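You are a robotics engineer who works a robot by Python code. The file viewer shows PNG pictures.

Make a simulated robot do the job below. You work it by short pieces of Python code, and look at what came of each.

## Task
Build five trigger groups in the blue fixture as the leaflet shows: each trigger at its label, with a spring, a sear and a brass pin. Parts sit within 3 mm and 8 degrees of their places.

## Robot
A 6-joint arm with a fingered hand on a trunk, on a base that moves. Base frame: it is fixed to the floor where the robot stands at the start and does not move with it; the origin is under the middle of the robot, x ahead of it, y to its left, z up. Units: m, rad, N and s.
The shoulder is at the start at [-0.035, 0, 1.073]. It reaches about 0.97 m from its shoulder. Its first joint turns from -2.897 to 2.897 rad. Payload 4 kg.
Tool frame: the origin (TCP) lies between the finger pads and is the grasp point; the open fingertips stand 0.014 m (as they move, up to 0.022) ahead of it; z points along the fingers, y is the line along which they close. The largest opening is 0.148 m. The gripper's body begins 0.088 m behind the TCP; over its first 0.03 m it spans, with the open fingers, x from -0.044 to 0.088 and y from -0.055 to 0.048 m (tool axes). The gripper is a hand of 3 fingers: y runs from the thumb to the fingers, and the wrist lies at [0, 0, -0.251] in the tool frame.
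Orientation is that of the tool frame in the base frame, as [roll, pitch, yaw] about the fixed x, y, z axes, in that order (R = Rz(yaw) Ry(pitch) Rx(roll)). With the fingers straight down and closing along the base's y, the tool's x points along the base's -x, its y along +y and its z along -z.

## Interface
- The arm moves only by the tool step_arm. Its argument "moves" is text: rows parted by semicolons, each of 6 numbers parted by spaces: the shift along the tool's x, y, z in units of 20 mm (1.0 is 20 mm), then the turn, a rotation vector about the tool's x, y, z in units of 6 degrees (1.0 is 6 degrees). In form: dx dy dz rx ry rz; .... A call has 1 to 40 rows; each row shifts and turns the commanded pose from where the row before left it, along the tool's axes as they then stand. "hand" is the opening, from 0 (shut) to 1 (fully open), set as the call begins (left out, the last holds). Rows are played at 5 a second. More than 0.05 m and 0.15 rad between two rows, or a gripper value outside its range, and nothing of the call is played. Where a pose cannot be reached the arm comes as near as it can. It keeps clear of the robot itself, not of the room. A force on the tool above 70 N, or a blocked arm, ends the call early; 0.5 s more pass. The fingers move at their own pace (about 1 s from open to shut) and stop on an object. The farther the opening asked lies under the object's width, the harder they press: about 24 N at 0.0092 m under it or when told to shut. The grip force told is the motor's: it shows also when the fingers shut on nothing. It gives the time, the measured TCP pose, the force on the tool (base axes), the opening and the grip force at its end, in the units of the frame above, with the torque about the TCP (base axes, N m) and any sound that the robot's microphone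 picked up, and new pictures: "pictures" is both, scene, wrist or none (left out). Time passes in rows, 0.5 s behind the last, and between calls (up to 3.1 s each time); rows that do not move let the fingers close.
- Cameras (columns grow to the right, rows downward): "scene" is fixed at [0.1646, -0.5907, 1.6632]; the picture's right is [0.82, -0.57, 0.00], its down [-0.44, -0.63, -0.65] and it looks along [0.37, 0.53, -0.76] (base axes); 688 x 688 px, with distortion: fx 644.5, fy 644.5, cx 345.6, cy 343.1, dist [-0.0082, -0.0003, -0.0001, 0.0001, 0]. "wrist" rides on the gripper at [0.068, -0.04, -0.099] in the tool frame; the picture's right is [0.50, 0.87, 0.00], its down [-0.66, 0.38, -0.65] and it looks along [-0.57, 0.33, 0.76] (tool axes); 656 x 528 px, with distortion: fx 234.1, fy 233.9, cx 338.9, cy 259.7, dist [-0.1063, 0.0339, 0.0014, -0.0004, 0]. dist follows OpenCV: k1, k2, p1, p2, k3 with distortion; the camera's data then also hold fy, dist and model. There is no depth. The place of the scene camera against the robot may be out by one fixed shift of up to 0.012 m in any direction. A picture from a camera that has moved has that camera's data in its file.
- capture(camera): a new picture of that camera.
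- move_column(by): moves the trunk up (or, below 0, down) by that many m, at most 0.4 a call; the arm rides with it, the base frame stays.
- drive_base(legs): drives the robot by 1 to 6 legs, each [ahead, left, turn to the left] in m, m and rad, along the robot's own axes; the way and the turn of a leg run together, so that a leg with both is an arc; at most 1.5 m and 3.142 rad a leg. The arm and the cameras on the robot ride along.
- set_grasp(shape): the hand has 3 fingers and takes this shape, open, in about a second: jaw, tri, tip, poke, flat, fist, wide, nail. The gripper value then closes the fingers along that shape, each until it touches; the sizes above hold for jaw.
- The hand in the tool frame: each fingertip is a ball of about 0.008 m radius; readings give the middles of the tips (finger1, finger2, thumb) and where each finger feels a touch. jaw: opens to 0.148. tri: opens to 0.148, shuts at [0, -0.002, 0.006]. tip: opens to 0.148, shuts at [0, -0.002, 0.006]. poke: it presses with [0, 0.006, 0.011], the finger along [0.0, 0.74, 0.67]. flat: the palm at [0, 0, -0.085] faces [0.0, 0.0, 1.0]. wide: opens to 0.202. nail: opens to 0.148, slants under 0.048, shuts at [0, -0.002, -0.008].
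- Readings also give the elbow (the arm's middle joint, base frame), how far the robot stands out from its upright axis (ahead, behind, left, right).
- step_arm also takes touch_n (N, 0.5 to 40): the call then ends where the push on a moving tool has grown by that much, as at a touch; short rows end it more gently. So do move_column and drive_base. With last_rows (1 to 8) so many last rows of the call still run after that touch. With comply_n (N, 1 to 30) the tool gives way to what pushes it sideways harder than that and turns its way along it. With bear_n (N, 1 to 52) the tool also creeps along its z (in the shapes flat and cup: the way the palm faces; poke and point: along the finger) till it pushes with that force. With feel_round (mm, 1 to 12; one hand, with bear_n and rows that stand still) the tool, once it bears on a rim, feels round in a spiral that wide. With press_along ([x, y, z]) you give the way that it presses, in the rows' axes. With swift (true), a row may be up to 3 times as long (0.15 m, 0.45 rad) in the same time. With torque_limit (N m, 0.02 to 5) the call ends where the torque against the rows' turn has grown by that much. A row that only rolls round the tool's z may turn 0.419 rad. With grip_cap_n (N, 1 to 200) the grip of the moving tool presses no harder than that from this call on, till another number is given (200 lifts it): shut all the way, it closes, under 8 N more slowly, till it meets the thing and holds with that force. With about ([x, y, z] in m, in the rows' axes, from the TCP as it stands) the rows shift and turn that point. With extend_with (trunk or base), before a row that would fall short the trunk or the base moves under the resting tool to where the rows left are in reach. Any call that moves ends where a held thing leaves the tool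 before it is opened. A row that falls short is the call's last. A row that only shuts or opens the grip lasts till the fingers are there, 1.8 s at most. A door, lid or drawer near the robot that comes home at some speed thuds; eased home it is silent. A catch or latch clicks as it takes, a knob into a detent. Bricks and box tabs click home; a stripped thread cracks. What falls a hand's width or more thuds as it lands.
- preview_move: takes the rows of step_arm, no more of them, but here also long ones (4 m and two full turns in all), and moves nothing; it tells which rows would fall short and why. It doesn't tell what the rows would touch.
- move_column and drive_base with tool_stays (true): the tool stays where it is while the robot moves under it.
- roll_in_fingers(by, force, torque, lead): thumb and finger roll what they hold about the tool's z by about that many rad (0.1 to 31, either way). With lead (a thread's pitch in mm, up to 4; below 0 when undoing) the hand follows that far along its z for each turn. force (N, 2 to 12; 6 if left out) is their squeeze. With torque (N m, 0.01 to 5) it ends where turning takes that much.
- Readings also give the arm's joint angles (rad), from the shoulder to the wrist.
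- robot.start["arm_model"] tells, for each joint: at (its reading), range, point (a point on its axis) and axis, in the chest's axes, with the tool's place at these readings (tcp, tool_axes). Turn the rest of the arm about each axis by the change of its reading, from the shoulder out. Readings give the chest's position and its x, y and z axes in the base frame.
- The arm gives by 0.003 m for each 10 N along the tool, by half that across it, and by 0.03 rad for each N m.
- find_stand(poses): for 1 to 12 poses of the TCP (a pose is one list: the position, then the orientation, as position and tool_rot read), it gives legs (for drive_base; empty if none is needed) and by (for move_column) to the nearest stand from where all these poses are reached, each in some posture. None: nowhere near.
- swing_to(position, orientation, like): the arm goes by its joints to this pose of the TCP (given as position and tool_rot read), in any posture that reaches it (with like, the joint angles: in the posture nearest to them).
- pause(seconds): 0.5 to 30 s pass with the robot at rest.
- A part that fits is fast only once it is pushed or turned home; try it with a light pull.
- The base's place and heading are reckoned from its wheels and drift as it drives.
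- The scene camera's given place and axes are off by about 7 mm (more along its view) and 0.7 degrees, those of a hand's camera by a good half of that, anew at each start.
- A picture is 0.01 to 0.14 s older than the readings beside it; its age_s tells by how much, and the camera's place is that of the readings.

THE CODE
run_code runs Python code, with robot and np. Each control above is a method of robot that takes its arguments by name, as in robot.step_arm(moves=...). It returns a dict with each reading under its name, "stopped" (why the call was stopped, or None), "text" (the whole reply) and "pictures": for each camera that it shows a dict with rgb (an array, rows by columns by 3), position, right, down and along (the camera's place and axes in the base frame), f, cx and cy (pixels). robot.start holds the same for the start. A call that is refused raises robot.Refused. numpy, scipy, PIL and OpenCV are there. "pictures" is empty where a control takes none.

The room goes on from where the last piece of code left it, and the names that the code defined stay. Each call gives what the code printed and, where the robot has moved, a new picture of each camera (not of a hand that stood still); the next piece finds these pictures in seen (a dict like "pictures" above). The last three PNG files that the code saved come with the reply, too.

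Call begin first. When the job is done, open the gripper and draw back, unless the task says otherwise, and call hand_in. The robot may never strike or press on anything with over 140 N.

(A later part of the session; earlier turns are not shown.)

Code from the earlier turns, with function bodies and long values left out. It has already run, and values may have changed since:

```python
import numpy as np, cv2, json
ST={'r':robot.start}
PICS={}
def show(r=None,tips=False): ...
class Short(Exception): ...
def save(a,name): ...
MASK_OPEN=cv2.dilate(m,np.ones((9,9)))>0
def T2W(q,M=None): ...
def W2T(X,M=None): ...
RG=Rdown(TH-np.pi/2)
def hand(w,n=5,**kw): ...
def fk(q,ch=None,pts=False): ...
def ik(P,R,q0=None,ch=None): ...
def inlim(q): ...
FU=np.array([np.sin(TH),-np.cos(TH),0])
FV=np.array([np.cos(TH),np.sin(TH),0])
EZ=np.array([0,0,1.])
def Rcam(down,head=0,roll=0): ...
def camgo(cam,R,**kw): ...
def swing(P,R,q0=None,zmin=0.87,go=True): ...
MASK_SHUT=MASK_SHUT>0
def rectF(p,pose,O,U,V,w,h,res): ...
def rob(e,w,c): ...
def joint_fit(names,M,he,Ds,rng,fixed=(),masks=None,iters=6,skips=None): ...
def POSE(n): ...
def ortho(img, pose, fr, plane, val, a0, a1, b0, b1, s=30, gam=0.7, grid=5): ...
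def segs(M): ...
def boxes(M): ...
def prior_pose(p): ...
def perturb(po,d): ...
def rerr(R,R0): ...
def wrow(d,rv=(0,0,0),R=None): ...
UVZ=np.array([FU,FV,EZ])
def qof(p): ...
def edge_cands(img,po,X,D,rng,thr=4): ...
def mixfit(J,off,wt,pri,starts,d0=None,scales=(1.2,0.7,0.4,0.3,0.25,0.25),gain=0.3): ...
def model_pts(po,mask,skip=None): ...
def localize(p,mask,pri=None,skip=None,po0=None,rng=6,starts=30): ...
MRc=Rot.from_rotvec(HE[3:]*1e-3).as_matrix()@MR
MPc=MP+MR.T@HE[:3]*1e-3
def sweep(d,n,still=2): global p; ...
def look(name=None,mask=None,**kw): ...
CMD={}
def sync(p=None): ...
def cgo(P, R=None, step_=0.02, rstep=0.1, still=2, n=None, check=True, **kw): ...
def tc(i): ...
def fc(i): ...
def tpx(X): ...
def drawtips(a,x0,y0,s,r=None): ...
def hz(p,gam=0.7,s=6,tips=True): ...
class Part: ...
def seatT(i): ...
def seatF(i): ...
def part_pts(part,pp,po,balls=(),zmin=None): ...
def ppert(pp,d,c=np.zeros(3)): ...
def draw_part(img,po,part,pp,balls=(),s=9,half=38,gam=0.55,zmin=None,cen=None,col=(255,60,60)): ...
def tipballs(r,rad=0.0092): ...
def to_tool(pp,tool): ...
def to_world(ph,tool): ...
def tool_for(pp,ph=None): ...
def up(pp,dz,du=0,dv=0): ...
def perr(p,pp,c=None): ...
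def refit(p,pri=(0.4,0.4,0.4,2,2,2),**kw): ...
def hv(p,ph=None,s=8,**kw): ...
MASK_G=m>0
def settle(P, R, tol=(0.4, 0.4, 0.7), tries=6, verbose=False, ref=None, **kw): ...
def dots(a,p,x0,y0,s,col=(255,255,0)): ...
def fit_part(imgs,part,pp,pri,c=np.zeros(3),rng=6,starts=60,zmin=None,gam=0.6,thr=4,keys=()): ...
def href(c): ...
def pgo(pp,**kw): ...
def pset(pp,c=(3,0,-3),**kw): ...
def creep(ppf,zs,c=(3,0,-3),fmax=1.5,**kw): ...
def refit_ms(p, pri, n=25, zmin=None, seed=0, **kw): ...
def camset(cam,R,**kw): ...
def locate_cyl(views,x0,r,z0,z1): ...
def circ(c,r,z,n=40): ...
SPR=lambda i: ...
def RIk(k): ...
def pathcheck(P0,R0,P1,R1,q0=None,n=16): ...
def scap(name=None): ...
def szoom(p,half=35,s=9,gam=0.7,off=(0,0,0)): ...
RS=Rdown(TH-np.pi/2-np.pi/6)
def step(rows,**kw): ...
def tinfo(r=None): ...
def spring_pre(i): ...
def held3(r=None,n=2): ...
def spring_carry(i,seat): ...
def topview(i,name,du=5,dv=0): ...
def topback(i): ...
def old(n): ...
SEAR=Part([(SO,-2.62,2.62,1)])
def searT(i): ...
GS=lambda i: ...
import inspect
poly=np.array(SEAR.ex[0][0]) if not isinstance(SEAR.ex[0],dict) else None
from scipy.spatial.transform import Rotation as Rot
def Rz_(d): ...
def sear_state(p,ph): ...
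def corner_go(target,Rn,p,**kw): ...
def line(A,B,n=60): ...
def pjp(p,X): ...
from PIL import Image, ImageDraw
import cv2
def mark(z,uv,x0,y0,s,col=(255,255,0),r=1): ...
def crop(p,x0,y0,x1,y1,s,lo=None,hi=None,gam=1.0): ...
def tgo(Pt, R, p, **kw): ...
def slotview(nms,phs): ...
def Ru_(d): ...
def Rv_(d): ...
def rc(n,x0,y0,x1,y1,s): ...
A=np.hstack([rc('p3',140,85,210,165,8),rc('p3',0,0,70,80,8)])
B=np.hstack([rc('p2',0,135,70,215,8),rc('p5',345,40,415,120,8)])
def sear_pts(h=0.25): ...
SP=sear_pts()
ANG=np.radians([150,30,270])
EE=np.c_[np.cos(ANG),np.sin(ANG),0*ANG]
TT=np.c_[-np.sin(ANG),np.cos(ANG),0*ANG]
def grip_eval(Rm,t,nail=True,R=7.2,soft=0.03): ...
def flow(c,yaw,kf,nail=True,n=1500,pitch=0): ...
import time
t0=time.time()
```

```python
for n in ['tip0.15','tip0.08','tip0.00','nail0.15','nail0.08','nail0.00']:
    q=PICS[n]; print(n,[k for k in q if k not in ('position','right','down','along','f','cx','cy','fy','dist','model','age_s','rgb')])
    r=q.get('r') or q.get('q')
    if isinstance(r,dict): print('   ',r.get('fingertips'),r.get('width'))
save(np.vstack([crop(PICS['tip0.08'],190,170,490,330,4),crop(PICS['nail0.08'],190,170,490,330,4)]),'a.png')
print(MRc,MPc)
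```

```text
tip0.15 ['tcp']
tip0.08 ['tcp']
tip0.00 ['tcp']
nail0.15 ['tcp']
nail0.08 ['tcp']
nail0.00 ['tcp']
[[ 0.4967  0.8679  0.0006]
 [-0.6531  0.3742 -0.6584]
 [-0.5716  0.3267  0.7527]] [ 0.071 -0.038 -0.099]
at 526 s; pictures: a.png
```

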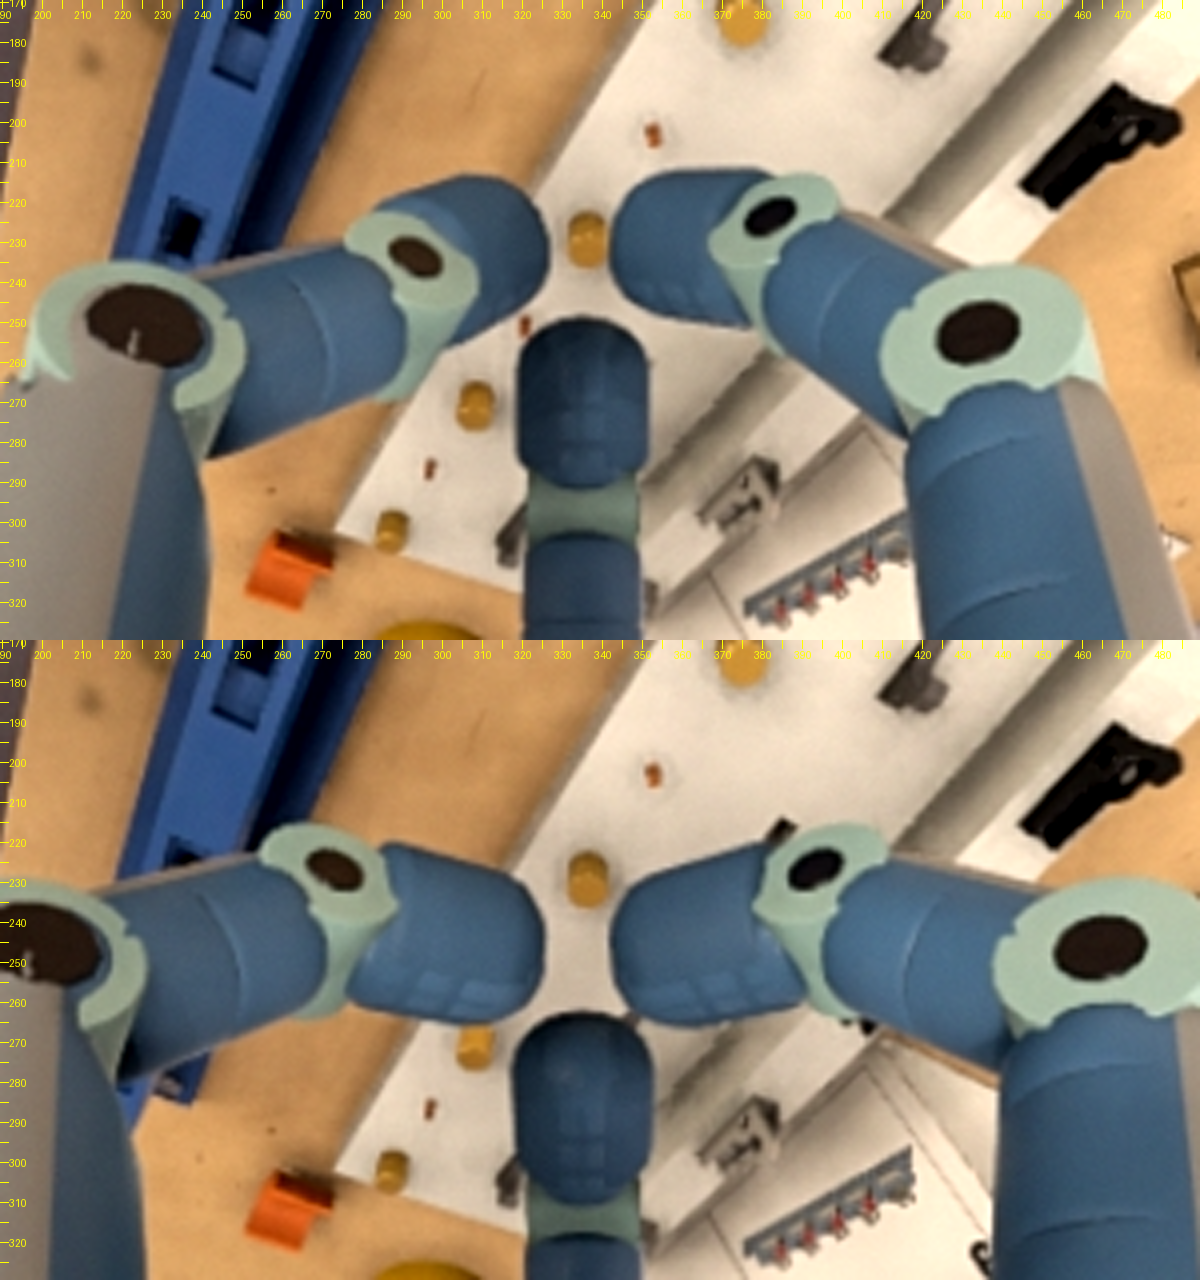

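```python
K=np.array([[234.1,0,338.9],[0,233.9,259.7],[0,0,1]]); DIST=np.array([-0.1063,0.0339,0.0014,-0.0004,0])
def ray_tool(uv):
    n=cv2.undistortPoints(np.array([[uv]],float),K,DIST)[0,0]
    return MRc.T@np.array([n[0],n[1],1.0])
e1=np.array([np.cos(np.pi/6),0.5,0]); n1=np.array([0.5,-np.cos(np.pi/6),0])
et=np.array([0,-1.,0]); nt=np.array([1.,0,0])
for nm,uv,e,n,off in [('tip f1 k1',(381.7,223.5),e1,n1,7.5),('tip f1 k2',(434,252.5),e1,n1,8.5),('tip th k1',(293,233.5),et,nt,7.5),('tip th k2',(225.5,251),et,nt,8.5),
                  ('nail f1 k1',(393,226.5),e1,n1,7.5),('nail f1 k2',(464,246.5),e1,n1,8.5),('nail th k1',(273,227.5),et,nt,7.5),('nail th k2',(201,249),et,nt,8.5),
                  ('tip f1 ball',(357,231),e1,n1,0),('tip th ball',(311,231),et,nt,0),('nail f1 ball',(359,247),e1,n1,0),('nail th ball',(309,245),et,nt,0)]:
    d=ray_tool(uv); o=MPc*1000; s_=(off-o@n)/(d@n); X=o+s_*d
    print(nm,'r %.1f z %.1f'%(X@e,X[2]))
print(MASK_G.shape,MASK_G.dtype,MASK_SHUT.mean(),MASK_G.mean(),MASK_OPEN.mean())
import dis
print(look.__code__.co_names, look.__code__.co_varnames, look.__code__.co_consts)
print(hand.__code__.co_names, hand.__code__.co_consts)
save(np.hstack([MASK_G,MASK_SHUT,MASK_OPEN]).astype(np.uint8)[::2,::2,None].repeat(3,2)*255,'a.png')
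```

```text
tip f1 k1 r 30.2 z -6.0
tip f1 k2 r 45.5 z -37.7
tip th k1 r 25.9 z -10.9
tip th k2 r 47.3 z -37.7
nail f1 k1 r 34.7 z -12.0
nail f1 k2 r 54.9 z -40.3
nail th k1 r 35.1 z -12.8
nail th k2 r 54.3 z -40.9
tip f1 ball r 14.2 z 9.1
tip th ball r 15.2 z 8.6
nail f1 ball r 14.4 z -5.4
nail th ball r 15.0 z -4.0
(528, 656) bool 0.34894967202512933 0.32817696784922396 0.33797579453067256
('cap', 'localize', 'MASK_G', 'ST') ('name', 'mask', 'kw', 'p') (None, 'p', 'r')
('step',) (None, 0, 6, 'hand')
at 526 s; pictures: a.png
```

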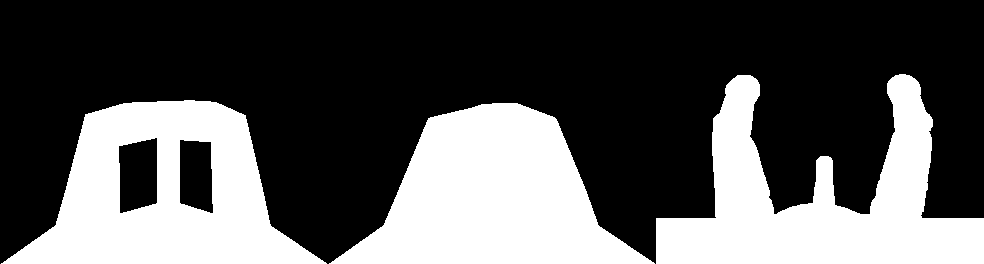

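```python
pa=look('h0'); print(W2T(pa['tool'][0]))
cgo(T2W((-146,60,895)),RG,still=0)
r=robot.set_grasp(shape='tip'); ST['r']=r; print(r['text'][:300])
hand(0.25,4)
Rside=Ru_(18)@Rz_(60)@RG
cgo(T2W((-150,85,850)),Rside,still=2)
pb=look('h1'); print(W2T(pb['tool'][0])); show(tips=True)
c0=np.array([17.5,0,-3.5])
pp0=ppert(searT(0),np.array([-3,0,0,0,11,0.]),c0)
print(Rot.from_matrix(searT(0)[0].T@pp0[0]).as_euler('ZYX',degrees=True), W2T(pp0[1]))
save(np.hstack([draw_part(q['rgb'],q['pose'],SEAR,pp0) for q in (pa,pb)]),'a.png')
```

```text
[-141.0586   58.377   850.4483]
clock: 527.8
position: [0.512, 0.1014, 0.8946]
tool_rot: [-3.138, -0.002, 1.753]
force: [0.7, 0.0, -0.5]
torque: [-0.01, -0.02, 0.05]
width: 0.1433
gripper_force: 0.0
shape: tip
fingertips: [[0.0697, 0.0398, 0.0066], [-0.0701, 0.04, 0.0063], [-0.0001, -0.0802, 0.0068]]
joint angles: [-0.188, 0.524, 
[-149.0631   83.7968  851.6309]
t 533.3 p [0.5364, 0.1078, 0.8531] rot [2.979, 0.268, 2.778] F [-0.19, -0.17, 0.42] T [-0.04, -0.02, 0.0] w 0.0368 gf 0.0 stop None 
   tips [[0.0219, 0.0139, 0.0053], [-0.0219, 0.0133, 0.0067], [-0.0003, -0.0256, 0.0063]] q [-0.19, 0.51, 0.0, 1.81, -0.087, 0.344, -0.97]
[-0. 11. -0.] [-157.0835   59.999   798.1249]
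at 533 s; pictures: scene, wrist, a.png
```

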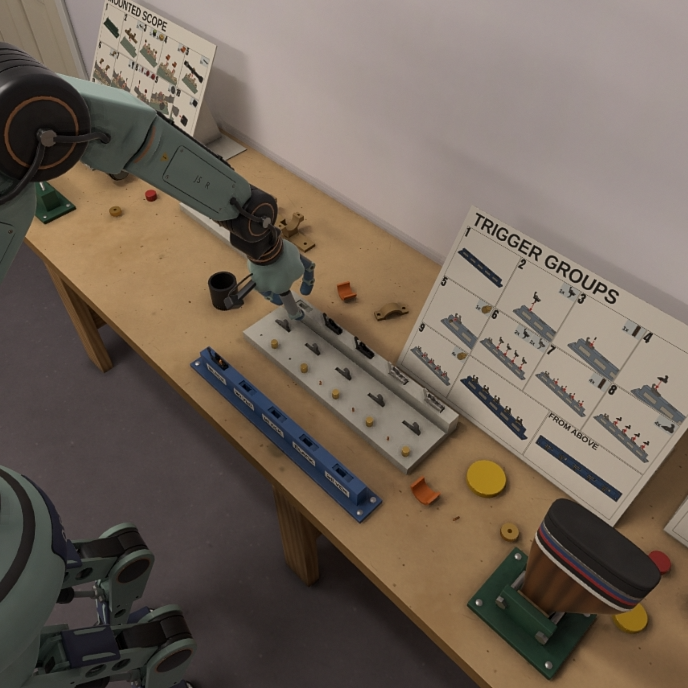

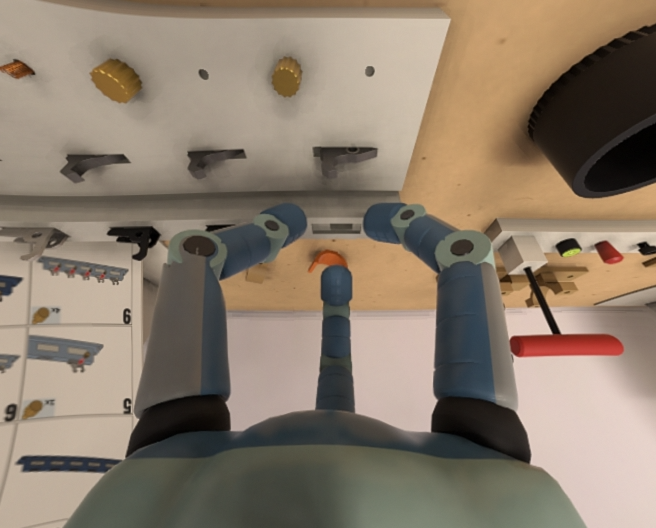

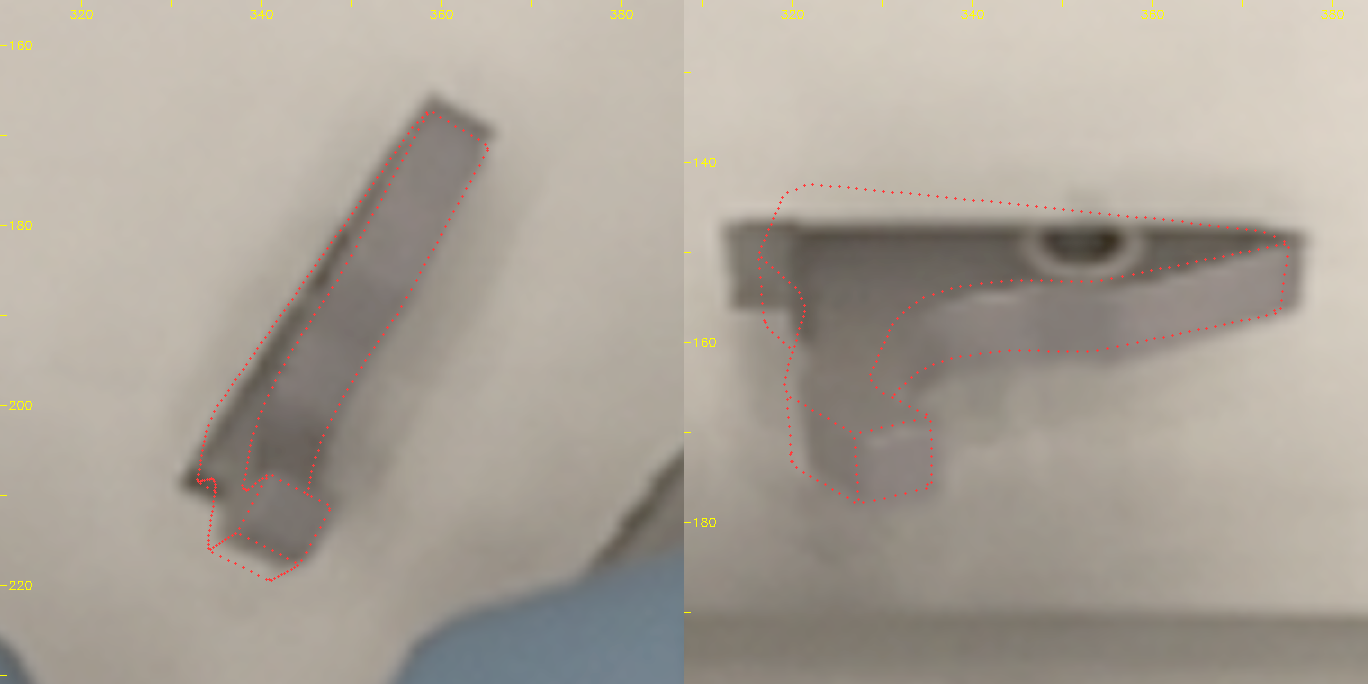

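```python
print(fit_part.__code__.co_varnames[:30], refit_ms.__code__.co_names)
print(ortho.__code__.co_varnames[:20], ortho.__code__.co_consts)
best=None
for du,pit in [(-4.5,11),(-4,9),(-5,13)]:
    pp=ppert(searT(0),np.array([du,0,0,0,pit,0.]),c0)
    res=fit_part([(q['rgb'],q['pose'],()) for q in (pa,pb)],SEAR,pp,(1.5,0.6,1.0,3,4,2),c=np.array([5,0,5.]),zmin=0.797) if False else None
import types
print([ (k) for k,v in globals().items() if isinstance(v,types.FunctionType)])
dis.dis(refit_ms)
```

```text
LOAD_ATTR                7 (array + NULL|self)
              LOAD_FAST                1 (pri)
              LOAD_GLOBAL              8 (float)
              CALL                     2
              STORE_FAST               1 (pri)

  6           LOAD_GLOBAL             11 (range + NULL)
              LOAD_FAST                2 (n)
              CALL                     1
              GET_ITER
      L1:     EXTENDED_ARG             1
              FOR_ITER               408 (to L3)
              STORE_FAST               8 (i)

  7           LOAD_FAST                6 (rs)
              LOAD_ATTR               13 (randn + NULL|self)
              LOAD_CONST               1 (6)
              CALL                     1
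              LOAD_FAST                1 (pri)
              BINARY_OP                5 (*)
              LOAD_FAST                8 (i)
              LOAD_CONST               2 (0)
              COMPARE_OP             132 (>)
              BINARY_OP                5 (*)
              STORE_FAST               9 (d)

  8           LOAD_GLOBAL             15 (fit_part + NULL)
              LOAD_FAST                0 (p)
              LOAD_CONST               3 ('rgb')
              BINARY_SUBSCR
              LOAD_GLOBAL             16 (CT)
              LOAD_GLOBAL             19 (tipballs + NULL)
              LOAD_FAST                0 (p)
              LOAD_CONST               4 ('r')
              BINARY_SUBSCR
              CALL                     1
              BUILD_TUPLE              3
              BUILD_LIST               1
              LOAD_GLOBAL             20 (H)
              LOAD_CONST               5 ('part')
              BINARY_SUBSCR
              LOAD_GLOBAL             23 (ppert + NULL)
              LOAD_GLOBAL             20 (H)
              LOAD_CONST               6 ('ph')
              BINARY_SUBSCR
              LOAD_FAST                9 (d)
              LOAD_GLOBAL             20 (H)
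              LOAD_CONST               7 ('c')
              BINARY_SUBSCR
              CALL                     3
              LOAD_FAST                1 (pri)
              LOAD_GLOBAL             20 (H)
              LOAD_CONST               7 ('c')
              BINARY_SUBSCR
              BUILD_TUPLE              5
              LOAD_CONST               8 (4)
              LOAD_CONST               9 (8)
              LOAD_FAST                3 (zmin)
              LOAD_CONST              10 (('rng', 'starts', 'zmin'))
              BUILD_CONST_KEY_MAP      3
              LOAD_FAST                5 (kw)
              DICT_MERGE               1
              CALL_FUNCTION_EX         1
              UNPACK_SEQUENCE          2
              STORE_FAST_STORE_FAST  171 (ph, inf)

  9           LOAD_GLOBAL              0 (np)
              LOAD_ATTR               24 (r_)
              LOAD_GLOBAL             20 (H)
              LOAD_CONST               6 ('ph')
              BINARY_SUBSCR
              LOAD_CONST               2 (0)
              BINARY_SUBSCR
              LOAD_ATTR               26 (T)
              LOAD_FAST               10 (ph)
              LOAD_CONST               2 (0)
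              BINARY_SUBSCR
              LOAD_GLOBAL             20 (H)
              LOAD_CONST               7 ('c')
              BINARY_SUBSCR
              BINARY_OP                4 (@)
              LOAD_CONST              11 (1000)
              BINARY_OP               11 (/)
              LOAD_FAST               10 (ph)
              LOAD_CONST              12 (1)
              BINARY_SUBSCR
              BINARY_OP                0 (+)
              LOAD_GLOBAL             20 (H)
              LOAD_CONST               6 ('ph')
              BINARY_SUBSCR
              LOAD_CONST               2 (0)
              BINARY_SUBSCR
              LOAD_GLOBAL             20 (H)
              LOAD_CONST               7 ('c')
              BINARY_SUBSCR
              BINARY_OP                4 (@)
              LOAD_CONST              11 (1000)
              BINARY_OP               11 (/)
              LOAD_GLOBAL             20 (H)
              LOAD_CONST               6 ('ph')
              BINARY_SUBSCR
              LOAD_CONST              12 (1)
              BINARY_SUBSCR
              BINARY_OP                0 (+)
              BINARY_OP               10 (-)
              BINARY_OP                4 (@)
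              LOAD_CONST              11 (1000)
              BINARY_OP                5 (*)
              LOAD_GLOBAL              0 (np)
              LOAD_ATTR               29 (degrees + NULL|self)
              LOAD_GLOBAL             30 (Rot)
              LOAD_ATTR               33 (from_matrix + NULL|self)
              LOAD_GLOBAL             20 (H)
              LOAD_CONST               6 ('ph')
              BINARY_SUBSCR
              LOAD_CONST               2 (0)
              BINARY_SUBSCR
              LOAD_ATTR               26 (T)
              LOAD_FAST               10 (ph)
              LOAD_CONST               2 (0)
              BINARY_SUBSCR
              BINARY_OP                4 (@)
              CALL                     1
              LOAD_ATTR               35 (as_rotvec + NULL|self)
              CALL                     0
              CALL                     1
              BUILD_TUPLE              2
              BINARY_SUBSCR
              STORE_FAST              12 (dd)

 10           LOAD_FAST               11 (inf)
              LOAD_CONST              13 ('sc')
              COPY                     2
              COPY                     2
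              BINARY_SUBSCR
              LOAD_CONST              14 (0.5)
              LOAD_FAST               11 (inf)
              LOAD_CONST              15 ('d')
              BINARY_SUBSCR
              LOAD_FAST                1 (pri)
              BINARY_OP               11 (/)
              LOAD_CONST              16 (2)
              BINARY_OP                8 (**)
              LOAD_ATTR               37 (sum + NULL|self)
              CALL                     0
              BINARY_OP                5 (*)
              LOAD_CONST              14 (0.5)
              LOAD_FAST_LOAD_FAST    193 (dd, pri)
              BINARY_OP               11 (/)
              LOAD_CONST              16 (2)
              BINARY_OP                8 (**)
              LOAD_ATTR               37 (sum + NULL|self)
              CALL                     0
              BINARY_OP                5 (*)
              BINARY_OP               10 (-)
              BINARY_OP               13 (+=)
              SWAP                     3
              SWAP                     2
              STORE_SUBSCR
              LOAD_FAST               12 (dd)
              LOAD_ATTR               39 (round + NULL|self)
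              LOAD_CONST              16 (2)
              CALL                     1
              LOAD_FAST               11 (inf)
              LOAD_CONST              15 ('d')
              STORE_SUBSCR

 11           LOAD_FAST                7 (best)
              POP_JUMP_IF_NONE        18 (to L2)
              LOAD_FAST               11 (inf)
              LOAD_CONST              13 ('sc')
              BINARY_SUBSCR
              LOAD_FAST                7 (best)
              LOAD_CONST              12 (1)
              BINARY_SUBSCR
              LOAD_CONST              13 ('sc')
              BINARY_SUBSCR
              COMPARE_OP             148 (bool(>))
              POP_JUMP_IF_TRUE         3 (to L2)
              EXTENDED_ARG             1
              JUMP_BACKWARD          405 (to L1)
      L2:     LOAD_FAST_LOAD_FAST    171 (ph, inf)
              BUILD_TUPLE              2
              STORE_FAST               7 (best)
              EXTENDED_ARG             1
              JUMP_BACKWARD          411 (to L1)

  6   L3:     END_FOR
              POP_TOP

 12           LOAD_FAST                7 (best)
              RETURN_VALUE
at 533 s; pictures: none, as the robot has not moved
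```

```python
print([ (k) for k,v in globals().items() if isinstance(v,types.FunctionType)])
def eul(pp,ref): return Rot.from_matrix(ref[0].T@pp[0]).as_euler('ZYX',degrees=True)
def fitw(ps,part,pp0,pri,c,n=12,zmin=None,balls=False,seed=0):
    rs=np.random.RandomState(seed); best=None; pri=np.array(pri,float)
    for i in range(n):
        d=rs.randn(6)*pri*0.7*(i>0)
        pp,inf=fit_part([(q['rgb'],q['pose'],()) for q in ps],part,ppert(pp0,d,c),pri,c=np.array(c,float),rng=4,starts=8,zmin=zmin)
        if best is None or inf['sc']>best[1]['sc']: best=(pp,inf)
    return best
ppS,inf=fitw([pa,pb],SEAR,ppert(searT(0),np.array([-4.5,0,0,0,11,0.]),c0),(1.0,0.6,1.0,3,3,2),np.array([5,0,5.]),zmin=0.797)
print(inf, eul(ppS,searT(0)), W2T(ppS[1]), 'post',W2T(ppS[0]@np.array([10.6,0,13.])/1000+ppS[1]))
save(np.hstack([draw_part(q['rgb'],q['pose'],SEAR,ppS,zmin=0.797) for q in (pa,pb)]),'a.png')
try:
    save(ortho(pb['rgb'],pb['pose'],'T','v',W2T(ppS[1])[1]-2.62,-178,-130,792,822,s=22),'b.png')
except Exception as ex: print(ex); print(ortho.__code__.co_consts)
```

```text
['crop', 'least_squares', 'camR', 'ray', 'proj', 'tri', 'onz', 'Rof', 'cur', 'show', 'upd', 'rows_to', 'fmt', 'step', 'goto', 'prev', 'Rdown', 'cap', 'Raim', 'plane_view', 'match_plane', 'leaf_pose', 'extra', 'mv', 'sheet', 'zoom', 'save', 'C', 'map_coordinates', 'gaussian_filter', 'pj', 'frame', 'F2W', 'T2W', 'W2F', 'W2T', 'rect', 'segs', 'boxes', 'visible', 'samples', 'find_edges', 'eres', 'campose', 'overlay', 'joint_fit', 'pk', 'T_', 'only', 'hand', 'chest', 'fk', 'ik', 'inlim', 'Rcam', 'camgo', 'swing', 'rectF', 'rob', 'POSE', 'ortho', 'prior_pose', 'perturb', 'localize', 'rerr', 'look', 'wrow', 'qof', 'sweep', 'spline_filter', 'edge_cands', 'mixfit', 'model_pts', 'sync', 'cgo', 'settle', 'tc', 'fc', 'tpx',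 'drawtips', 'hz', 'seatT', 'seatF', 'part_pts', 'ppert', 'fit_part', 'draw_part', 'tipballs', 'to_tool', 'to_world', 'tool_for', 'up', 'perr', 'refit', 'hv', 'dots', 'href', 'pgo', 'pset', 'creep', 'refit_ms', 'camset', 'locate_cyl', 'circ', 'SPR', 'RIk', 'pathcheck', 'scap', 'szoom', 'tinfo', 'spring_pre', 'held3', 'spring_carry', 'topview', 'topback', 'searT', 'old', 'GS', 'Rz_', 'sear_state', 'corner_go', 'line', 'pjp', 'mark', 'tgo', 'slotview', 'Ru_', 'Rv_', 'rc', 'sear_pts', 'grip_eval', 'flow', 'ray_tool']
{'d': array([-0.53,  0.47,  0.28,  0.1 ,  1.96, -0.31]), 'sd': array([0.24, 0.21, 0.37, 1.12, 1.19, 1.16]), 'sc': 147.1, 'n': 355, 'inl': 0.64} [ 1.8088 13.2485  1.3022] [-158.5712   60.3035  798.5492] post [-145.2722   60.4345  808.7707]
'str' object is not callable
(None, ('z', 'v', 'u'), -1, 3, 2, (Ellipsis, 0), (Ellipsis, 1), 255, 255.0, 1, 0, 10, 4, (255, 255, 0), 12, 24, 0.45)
at 533 s; pictures: a.png
```

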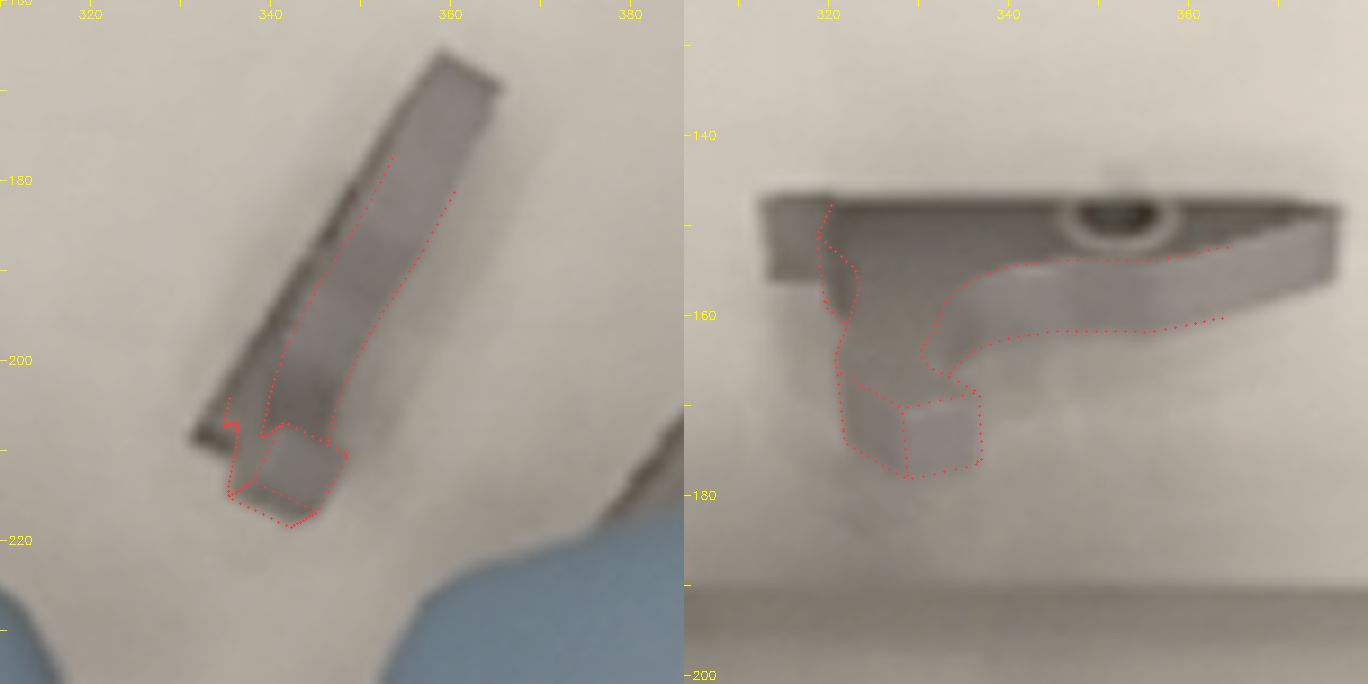

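```python
o=ortho(pb['rgb'],pb['pose'],T2W,'v',57.7,-178,-130,792,822,s=22)
def draw_poly_on(o,pp,fr2,a0,b1,s,P=None,col=(255,0,0)):
    im=Image.fromarray(o); d=ImageDraw.Draw(im)
    P=poly if P is None else P
    X=[fr2(pp[0]@np.array([u,-2.62,z])/1000+pp[1]) for u,z in P]
    d.line([((x[0]-a0)*s,(b1-x[2])*s) for x in X+X[:1]],fill=col)
    for rr in (2.4,3.2):
        X=[fr2(pp[0]@np.array([rr*np.cos(t),-2.62,rr*np.sin(t)])/1000+pp[1]) for t in np.linspace(0,6.283,40)]
        d.line([((x[0]-a0)*s,(b1-x[2])*s) for x in X],fill=col)
    return np.array(im)
save(np.vstack([o,draw_poly_on(o,ppS,W2T,-178,822,22)]),'b.png')
```

```text
at 533 s; pictures: b.png
```

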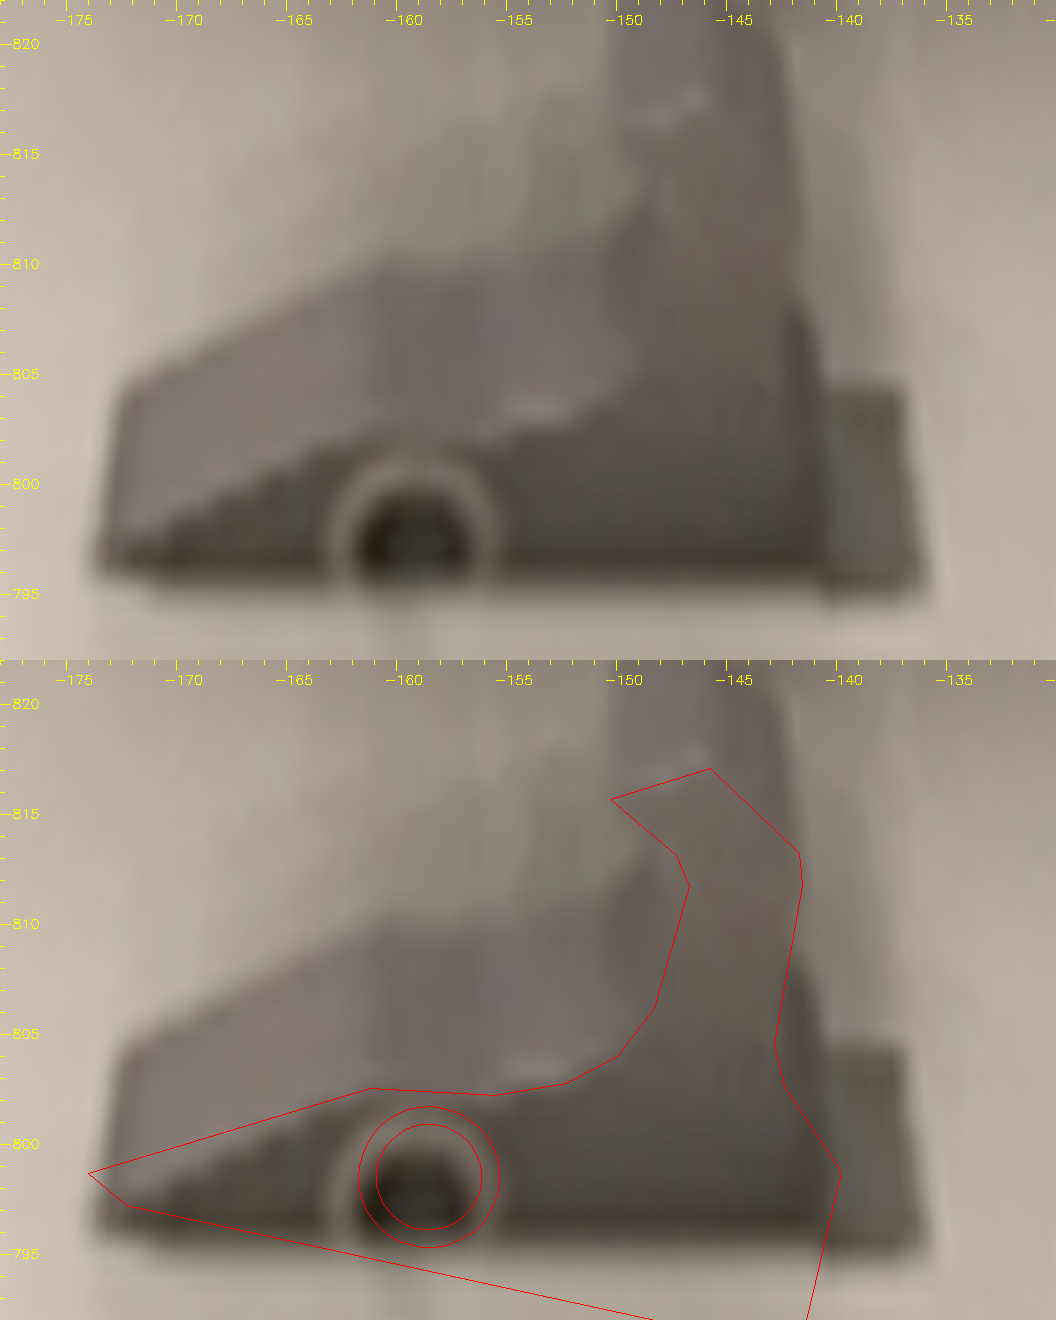

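```python
q=PICS['s2']; print([k for k in q])
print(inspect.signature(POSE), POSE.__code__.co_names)
po=q.get('pose') or POSE('s2')
o=ortho(q['rgb'],po,T2W,'v',57.38,-178,-130,792,822,s=22)
o2=draw_poly_on(o,searT(0),W2T,-178,822,22)
q1=PICS['h1']
o3=ortho(q1['rgb'],q1['pose'],T2W,'v',57.38,-178+76.05,-130+76.05,792,822,s=22)
o3=draw_poly_on(o3,searT(1),W2T,-178+76.05,822,22)
save(np.vstack([o2,o3]),'b.png')
```

```text
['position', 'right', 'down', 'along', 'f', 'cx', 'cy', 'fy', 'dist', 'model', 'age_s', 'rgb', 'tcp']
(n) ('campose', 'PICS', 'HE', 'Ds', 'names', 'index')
at 533 s; pictures: b.png
```

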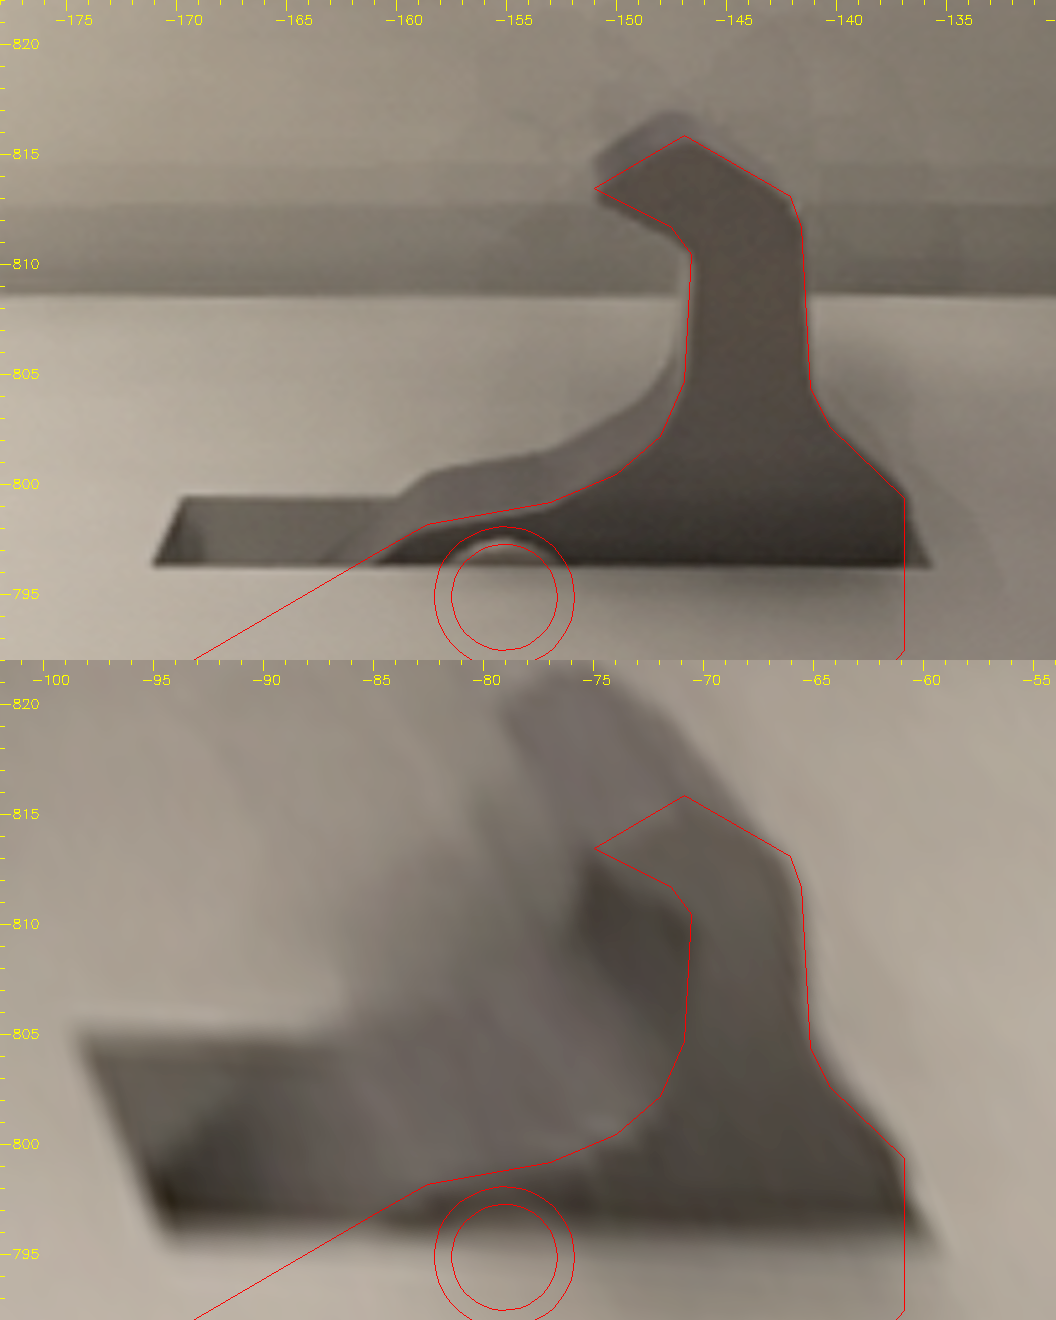

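```python
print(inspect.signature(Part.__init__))
polyO=np.array([(-14.3,-4.5),(-3.4,3.05),(2.1,4.05),(5.1,5.5),(7.1,7.3),(8.2,9.8),(8.5,15.6),(7.6,16.6),(4.2,18.0),(4.1,18.7),(8.2,20.9),(13,18.2),(13.5,16.8),(13.9,9.5),(14.8,7.7),(18.0,4.5),(18.0,-5),(-14.3,-5)])
poly=polyO+np.array([0.1,1.1])
SEAR0=SEAR
SEAR=Part([(poly,-2.62,2.62,1)])
def searT(i): return (np.array([FU,FV,EZ]).T.copy(), T2W((tc(i)-3.07,60,793.75)))
print(searT(0)[0], UVZ)
cS=np.array([10.7,0,14.1])
ppS,inf=fitw([pa,pb],SEAR,ppert(searT(0),np.array([-1,0.3,1,0,11,0.]),cS),(0.8,0.6,1.0,3,3,2),np.array([3,0,5.]),zmin=-3.6)
print(inf, eul(ppS,searT(0)), W2T(ppS[1]), 'post',W2T(ppS[0]@cS/1000+ppS[1]))
save(np.hstack([draw_part(q['rgb'],q['pose'],SEAR,ppS,zmin=-3.6) for q in (pa,pb)]),'a.png')
o=ortho(pb['rgb'],pb['pose'],T2W,'v',W2T(ppS[1])[1]-2.62,-178,-130,792,822,s=22)
save(draw_poly_on(o,ppS,W2T,-178,822,22),'b.png')
```

```text
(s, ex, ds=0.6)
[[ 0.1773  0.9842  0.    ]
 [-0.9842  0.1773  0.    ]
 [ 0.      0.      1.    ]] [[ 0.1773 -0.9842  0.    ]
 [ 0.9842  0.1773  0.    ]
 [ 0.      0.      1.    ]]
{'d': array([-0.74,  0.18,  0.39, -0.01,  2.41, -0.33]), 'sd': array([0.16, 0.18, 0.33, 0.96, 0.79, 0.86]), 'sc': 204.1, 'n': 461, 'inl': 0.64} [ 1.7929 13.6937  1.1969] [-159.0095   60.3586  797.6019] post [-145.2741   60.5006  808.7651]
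at 533 s; pictures: a.png, b.png
```

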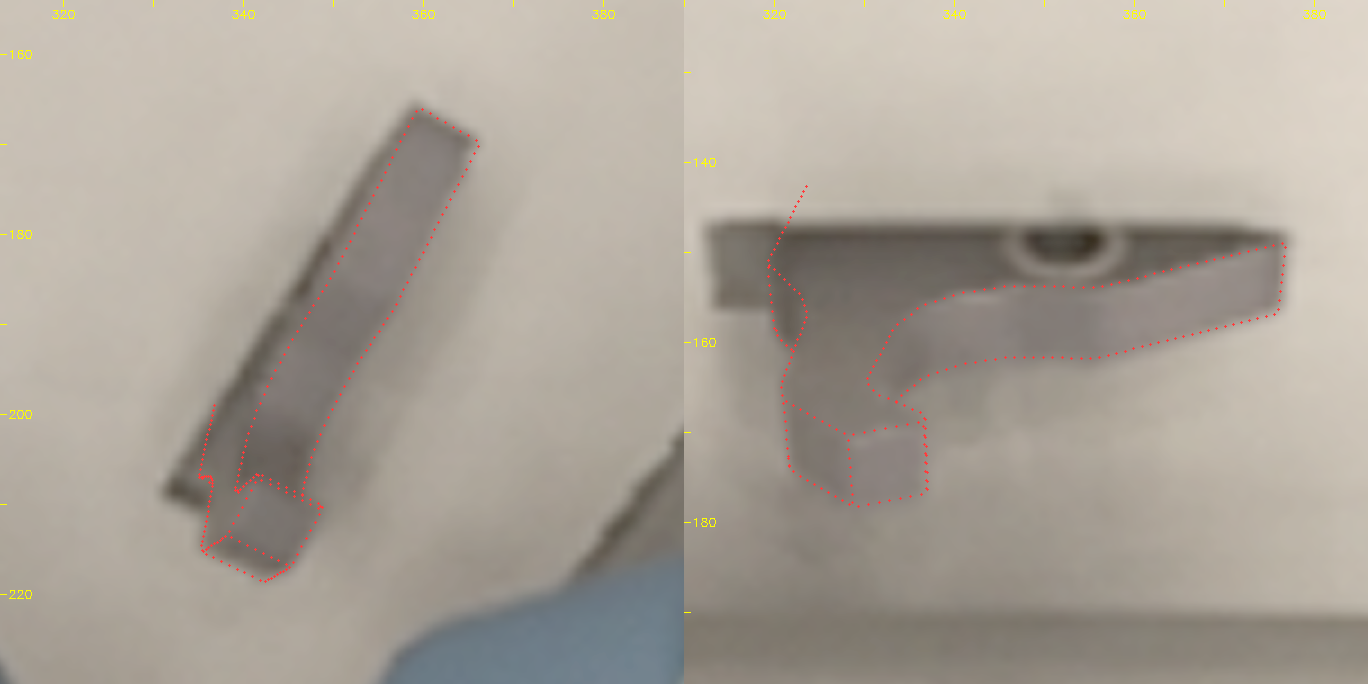

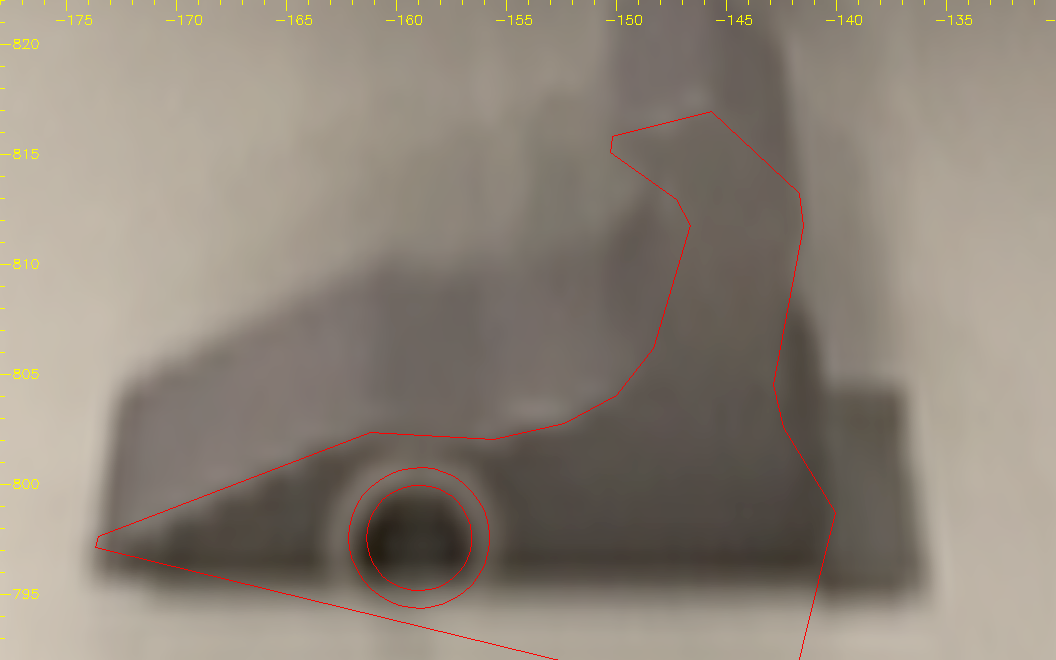

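```python
EQ=0.0075
def grip_tool(pp,R,c=cS):
    return pp[0]@np.array(c)/1000+pp[1]-R[:,2]*EQ
Rg=Rv_(10)@Rz_(1.0)@RS
Pg=grip_tool(ppS,Rg); print(W2T(Pg))
cgo(T2W((-140,62,860)),Rg,still=0,hand=0.10)
r=settle(Pg-Rg[:,2]*0.024,Rg,verbose=True); print(type(r))
show(tips=True)
p=look('h2')
save(draw_part(p['rgb'],p['pose'],SEAR,ppS),'a.png')
```

```text
[-143.9717   60.5012  816.1511]
  e [ 0.4  -0.82 -0.81] [-2.6  3.4  6. ] 0.89 [-0.09, 0.07, -0.51]
  e [-0.27  0.04  0.21] [-2.9  2.5  6.1] 0.86 [-0.34, 0.38, -0.01]
<class 'tuple'>
t 538.8 p [0.5152, 0.0955, 0.8412] rot [-3.053, -0.154, 1.239] F [-0.34, 0.38, -0.01] T [0.02, -0.01, 0.01] w 0.0138 gf 0.0 stop None 
   tips [[0.0128, 0.008, 0.006], [-0.0146, 0.0083, 0.0063], [0.0005, -0.0152, 0.0061]] q [-0.094, 0.623, 0.0, 1.58, 0.223, 0.801, 0.258]
at 539 s; pictures: scene, wrist, a.png
```

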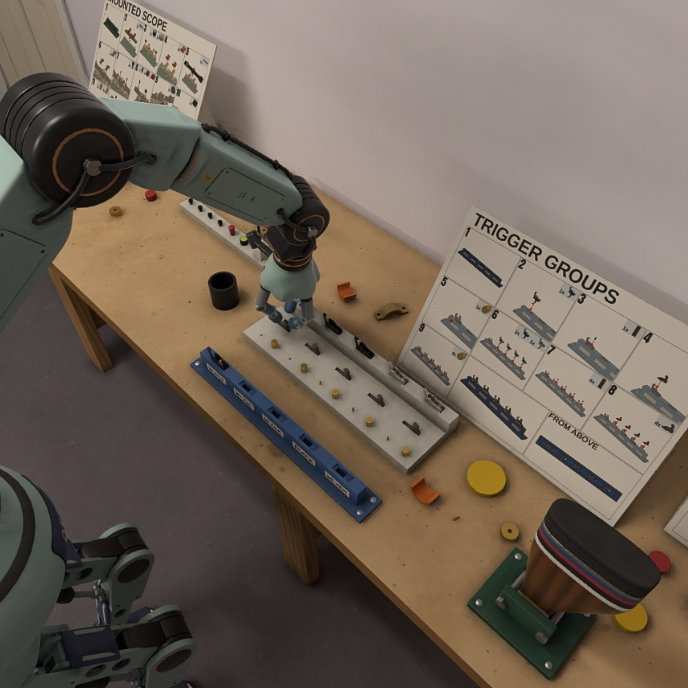

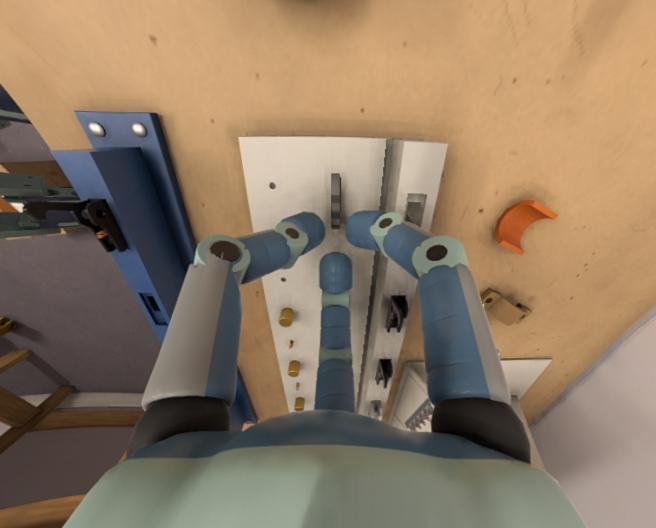

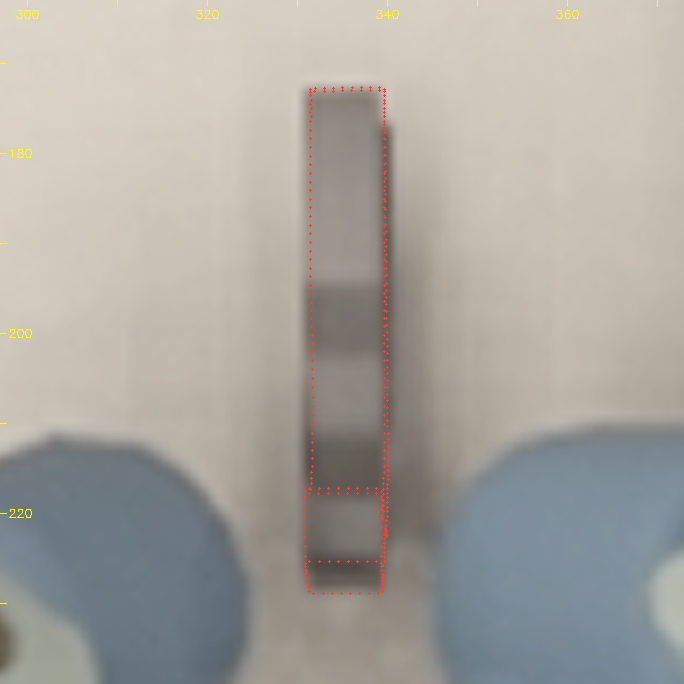

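```python
Pg=Pg+np.array(FV)*-0.0002
try:
    cgo(CMD['P']+Rg[:,2]*0.024+np.array(FV)*-0.0002,CMD['R'],step_=0.005,still=2,touch_n=2.0)
    settle(Pg,Rg,verbose=True,tries=3)
except Short as ex:
    print('short'); sync()
show(tips=True)
p3=look('h3'); print(W2T(p3['tool'][0]),W2T(Pg))
save(draw_part(p3['rgb'],p3['pose'],SEAR,ppS),'a.png')
```

```text
e [ 0.02 -0.15  0.79] [-2.7  3.4  6.5] 0.88 [-0.49, -0.2, -0.2]
  e [ 0.04 -0.14  0.81] [-2.8  3.3  6.5] 0.88 [-0.21, -0.22, -0.54]
  e [ 0.05 -0.16  0.81] [-2.8  3.3  6.5] 0.87 [0.26, 0.08, 0.3]
t 542.5 p [0.5136, 0.0994, 0.8179] rot [-3.053, -0.154, 1.239] F [0.26, 0.08, 0.3] T [-0.01, -0.01, -0.02] w 0.0138 gf 0.1 stop None 
   tips [[0.0128, 0.008, 0.006], [-0.0146, 0.0083, 0.0063], [0.0005, -0.0152, 0.0061]] q [-0.101, 0.663, 0.0, 1.583, 0.232, 0.759, 0.25]
[-143.9203   60.1549  816.9533] [-143.9716   60.3012  816.1511]
at 543 s; pictures: scene, wrist, a.png
```

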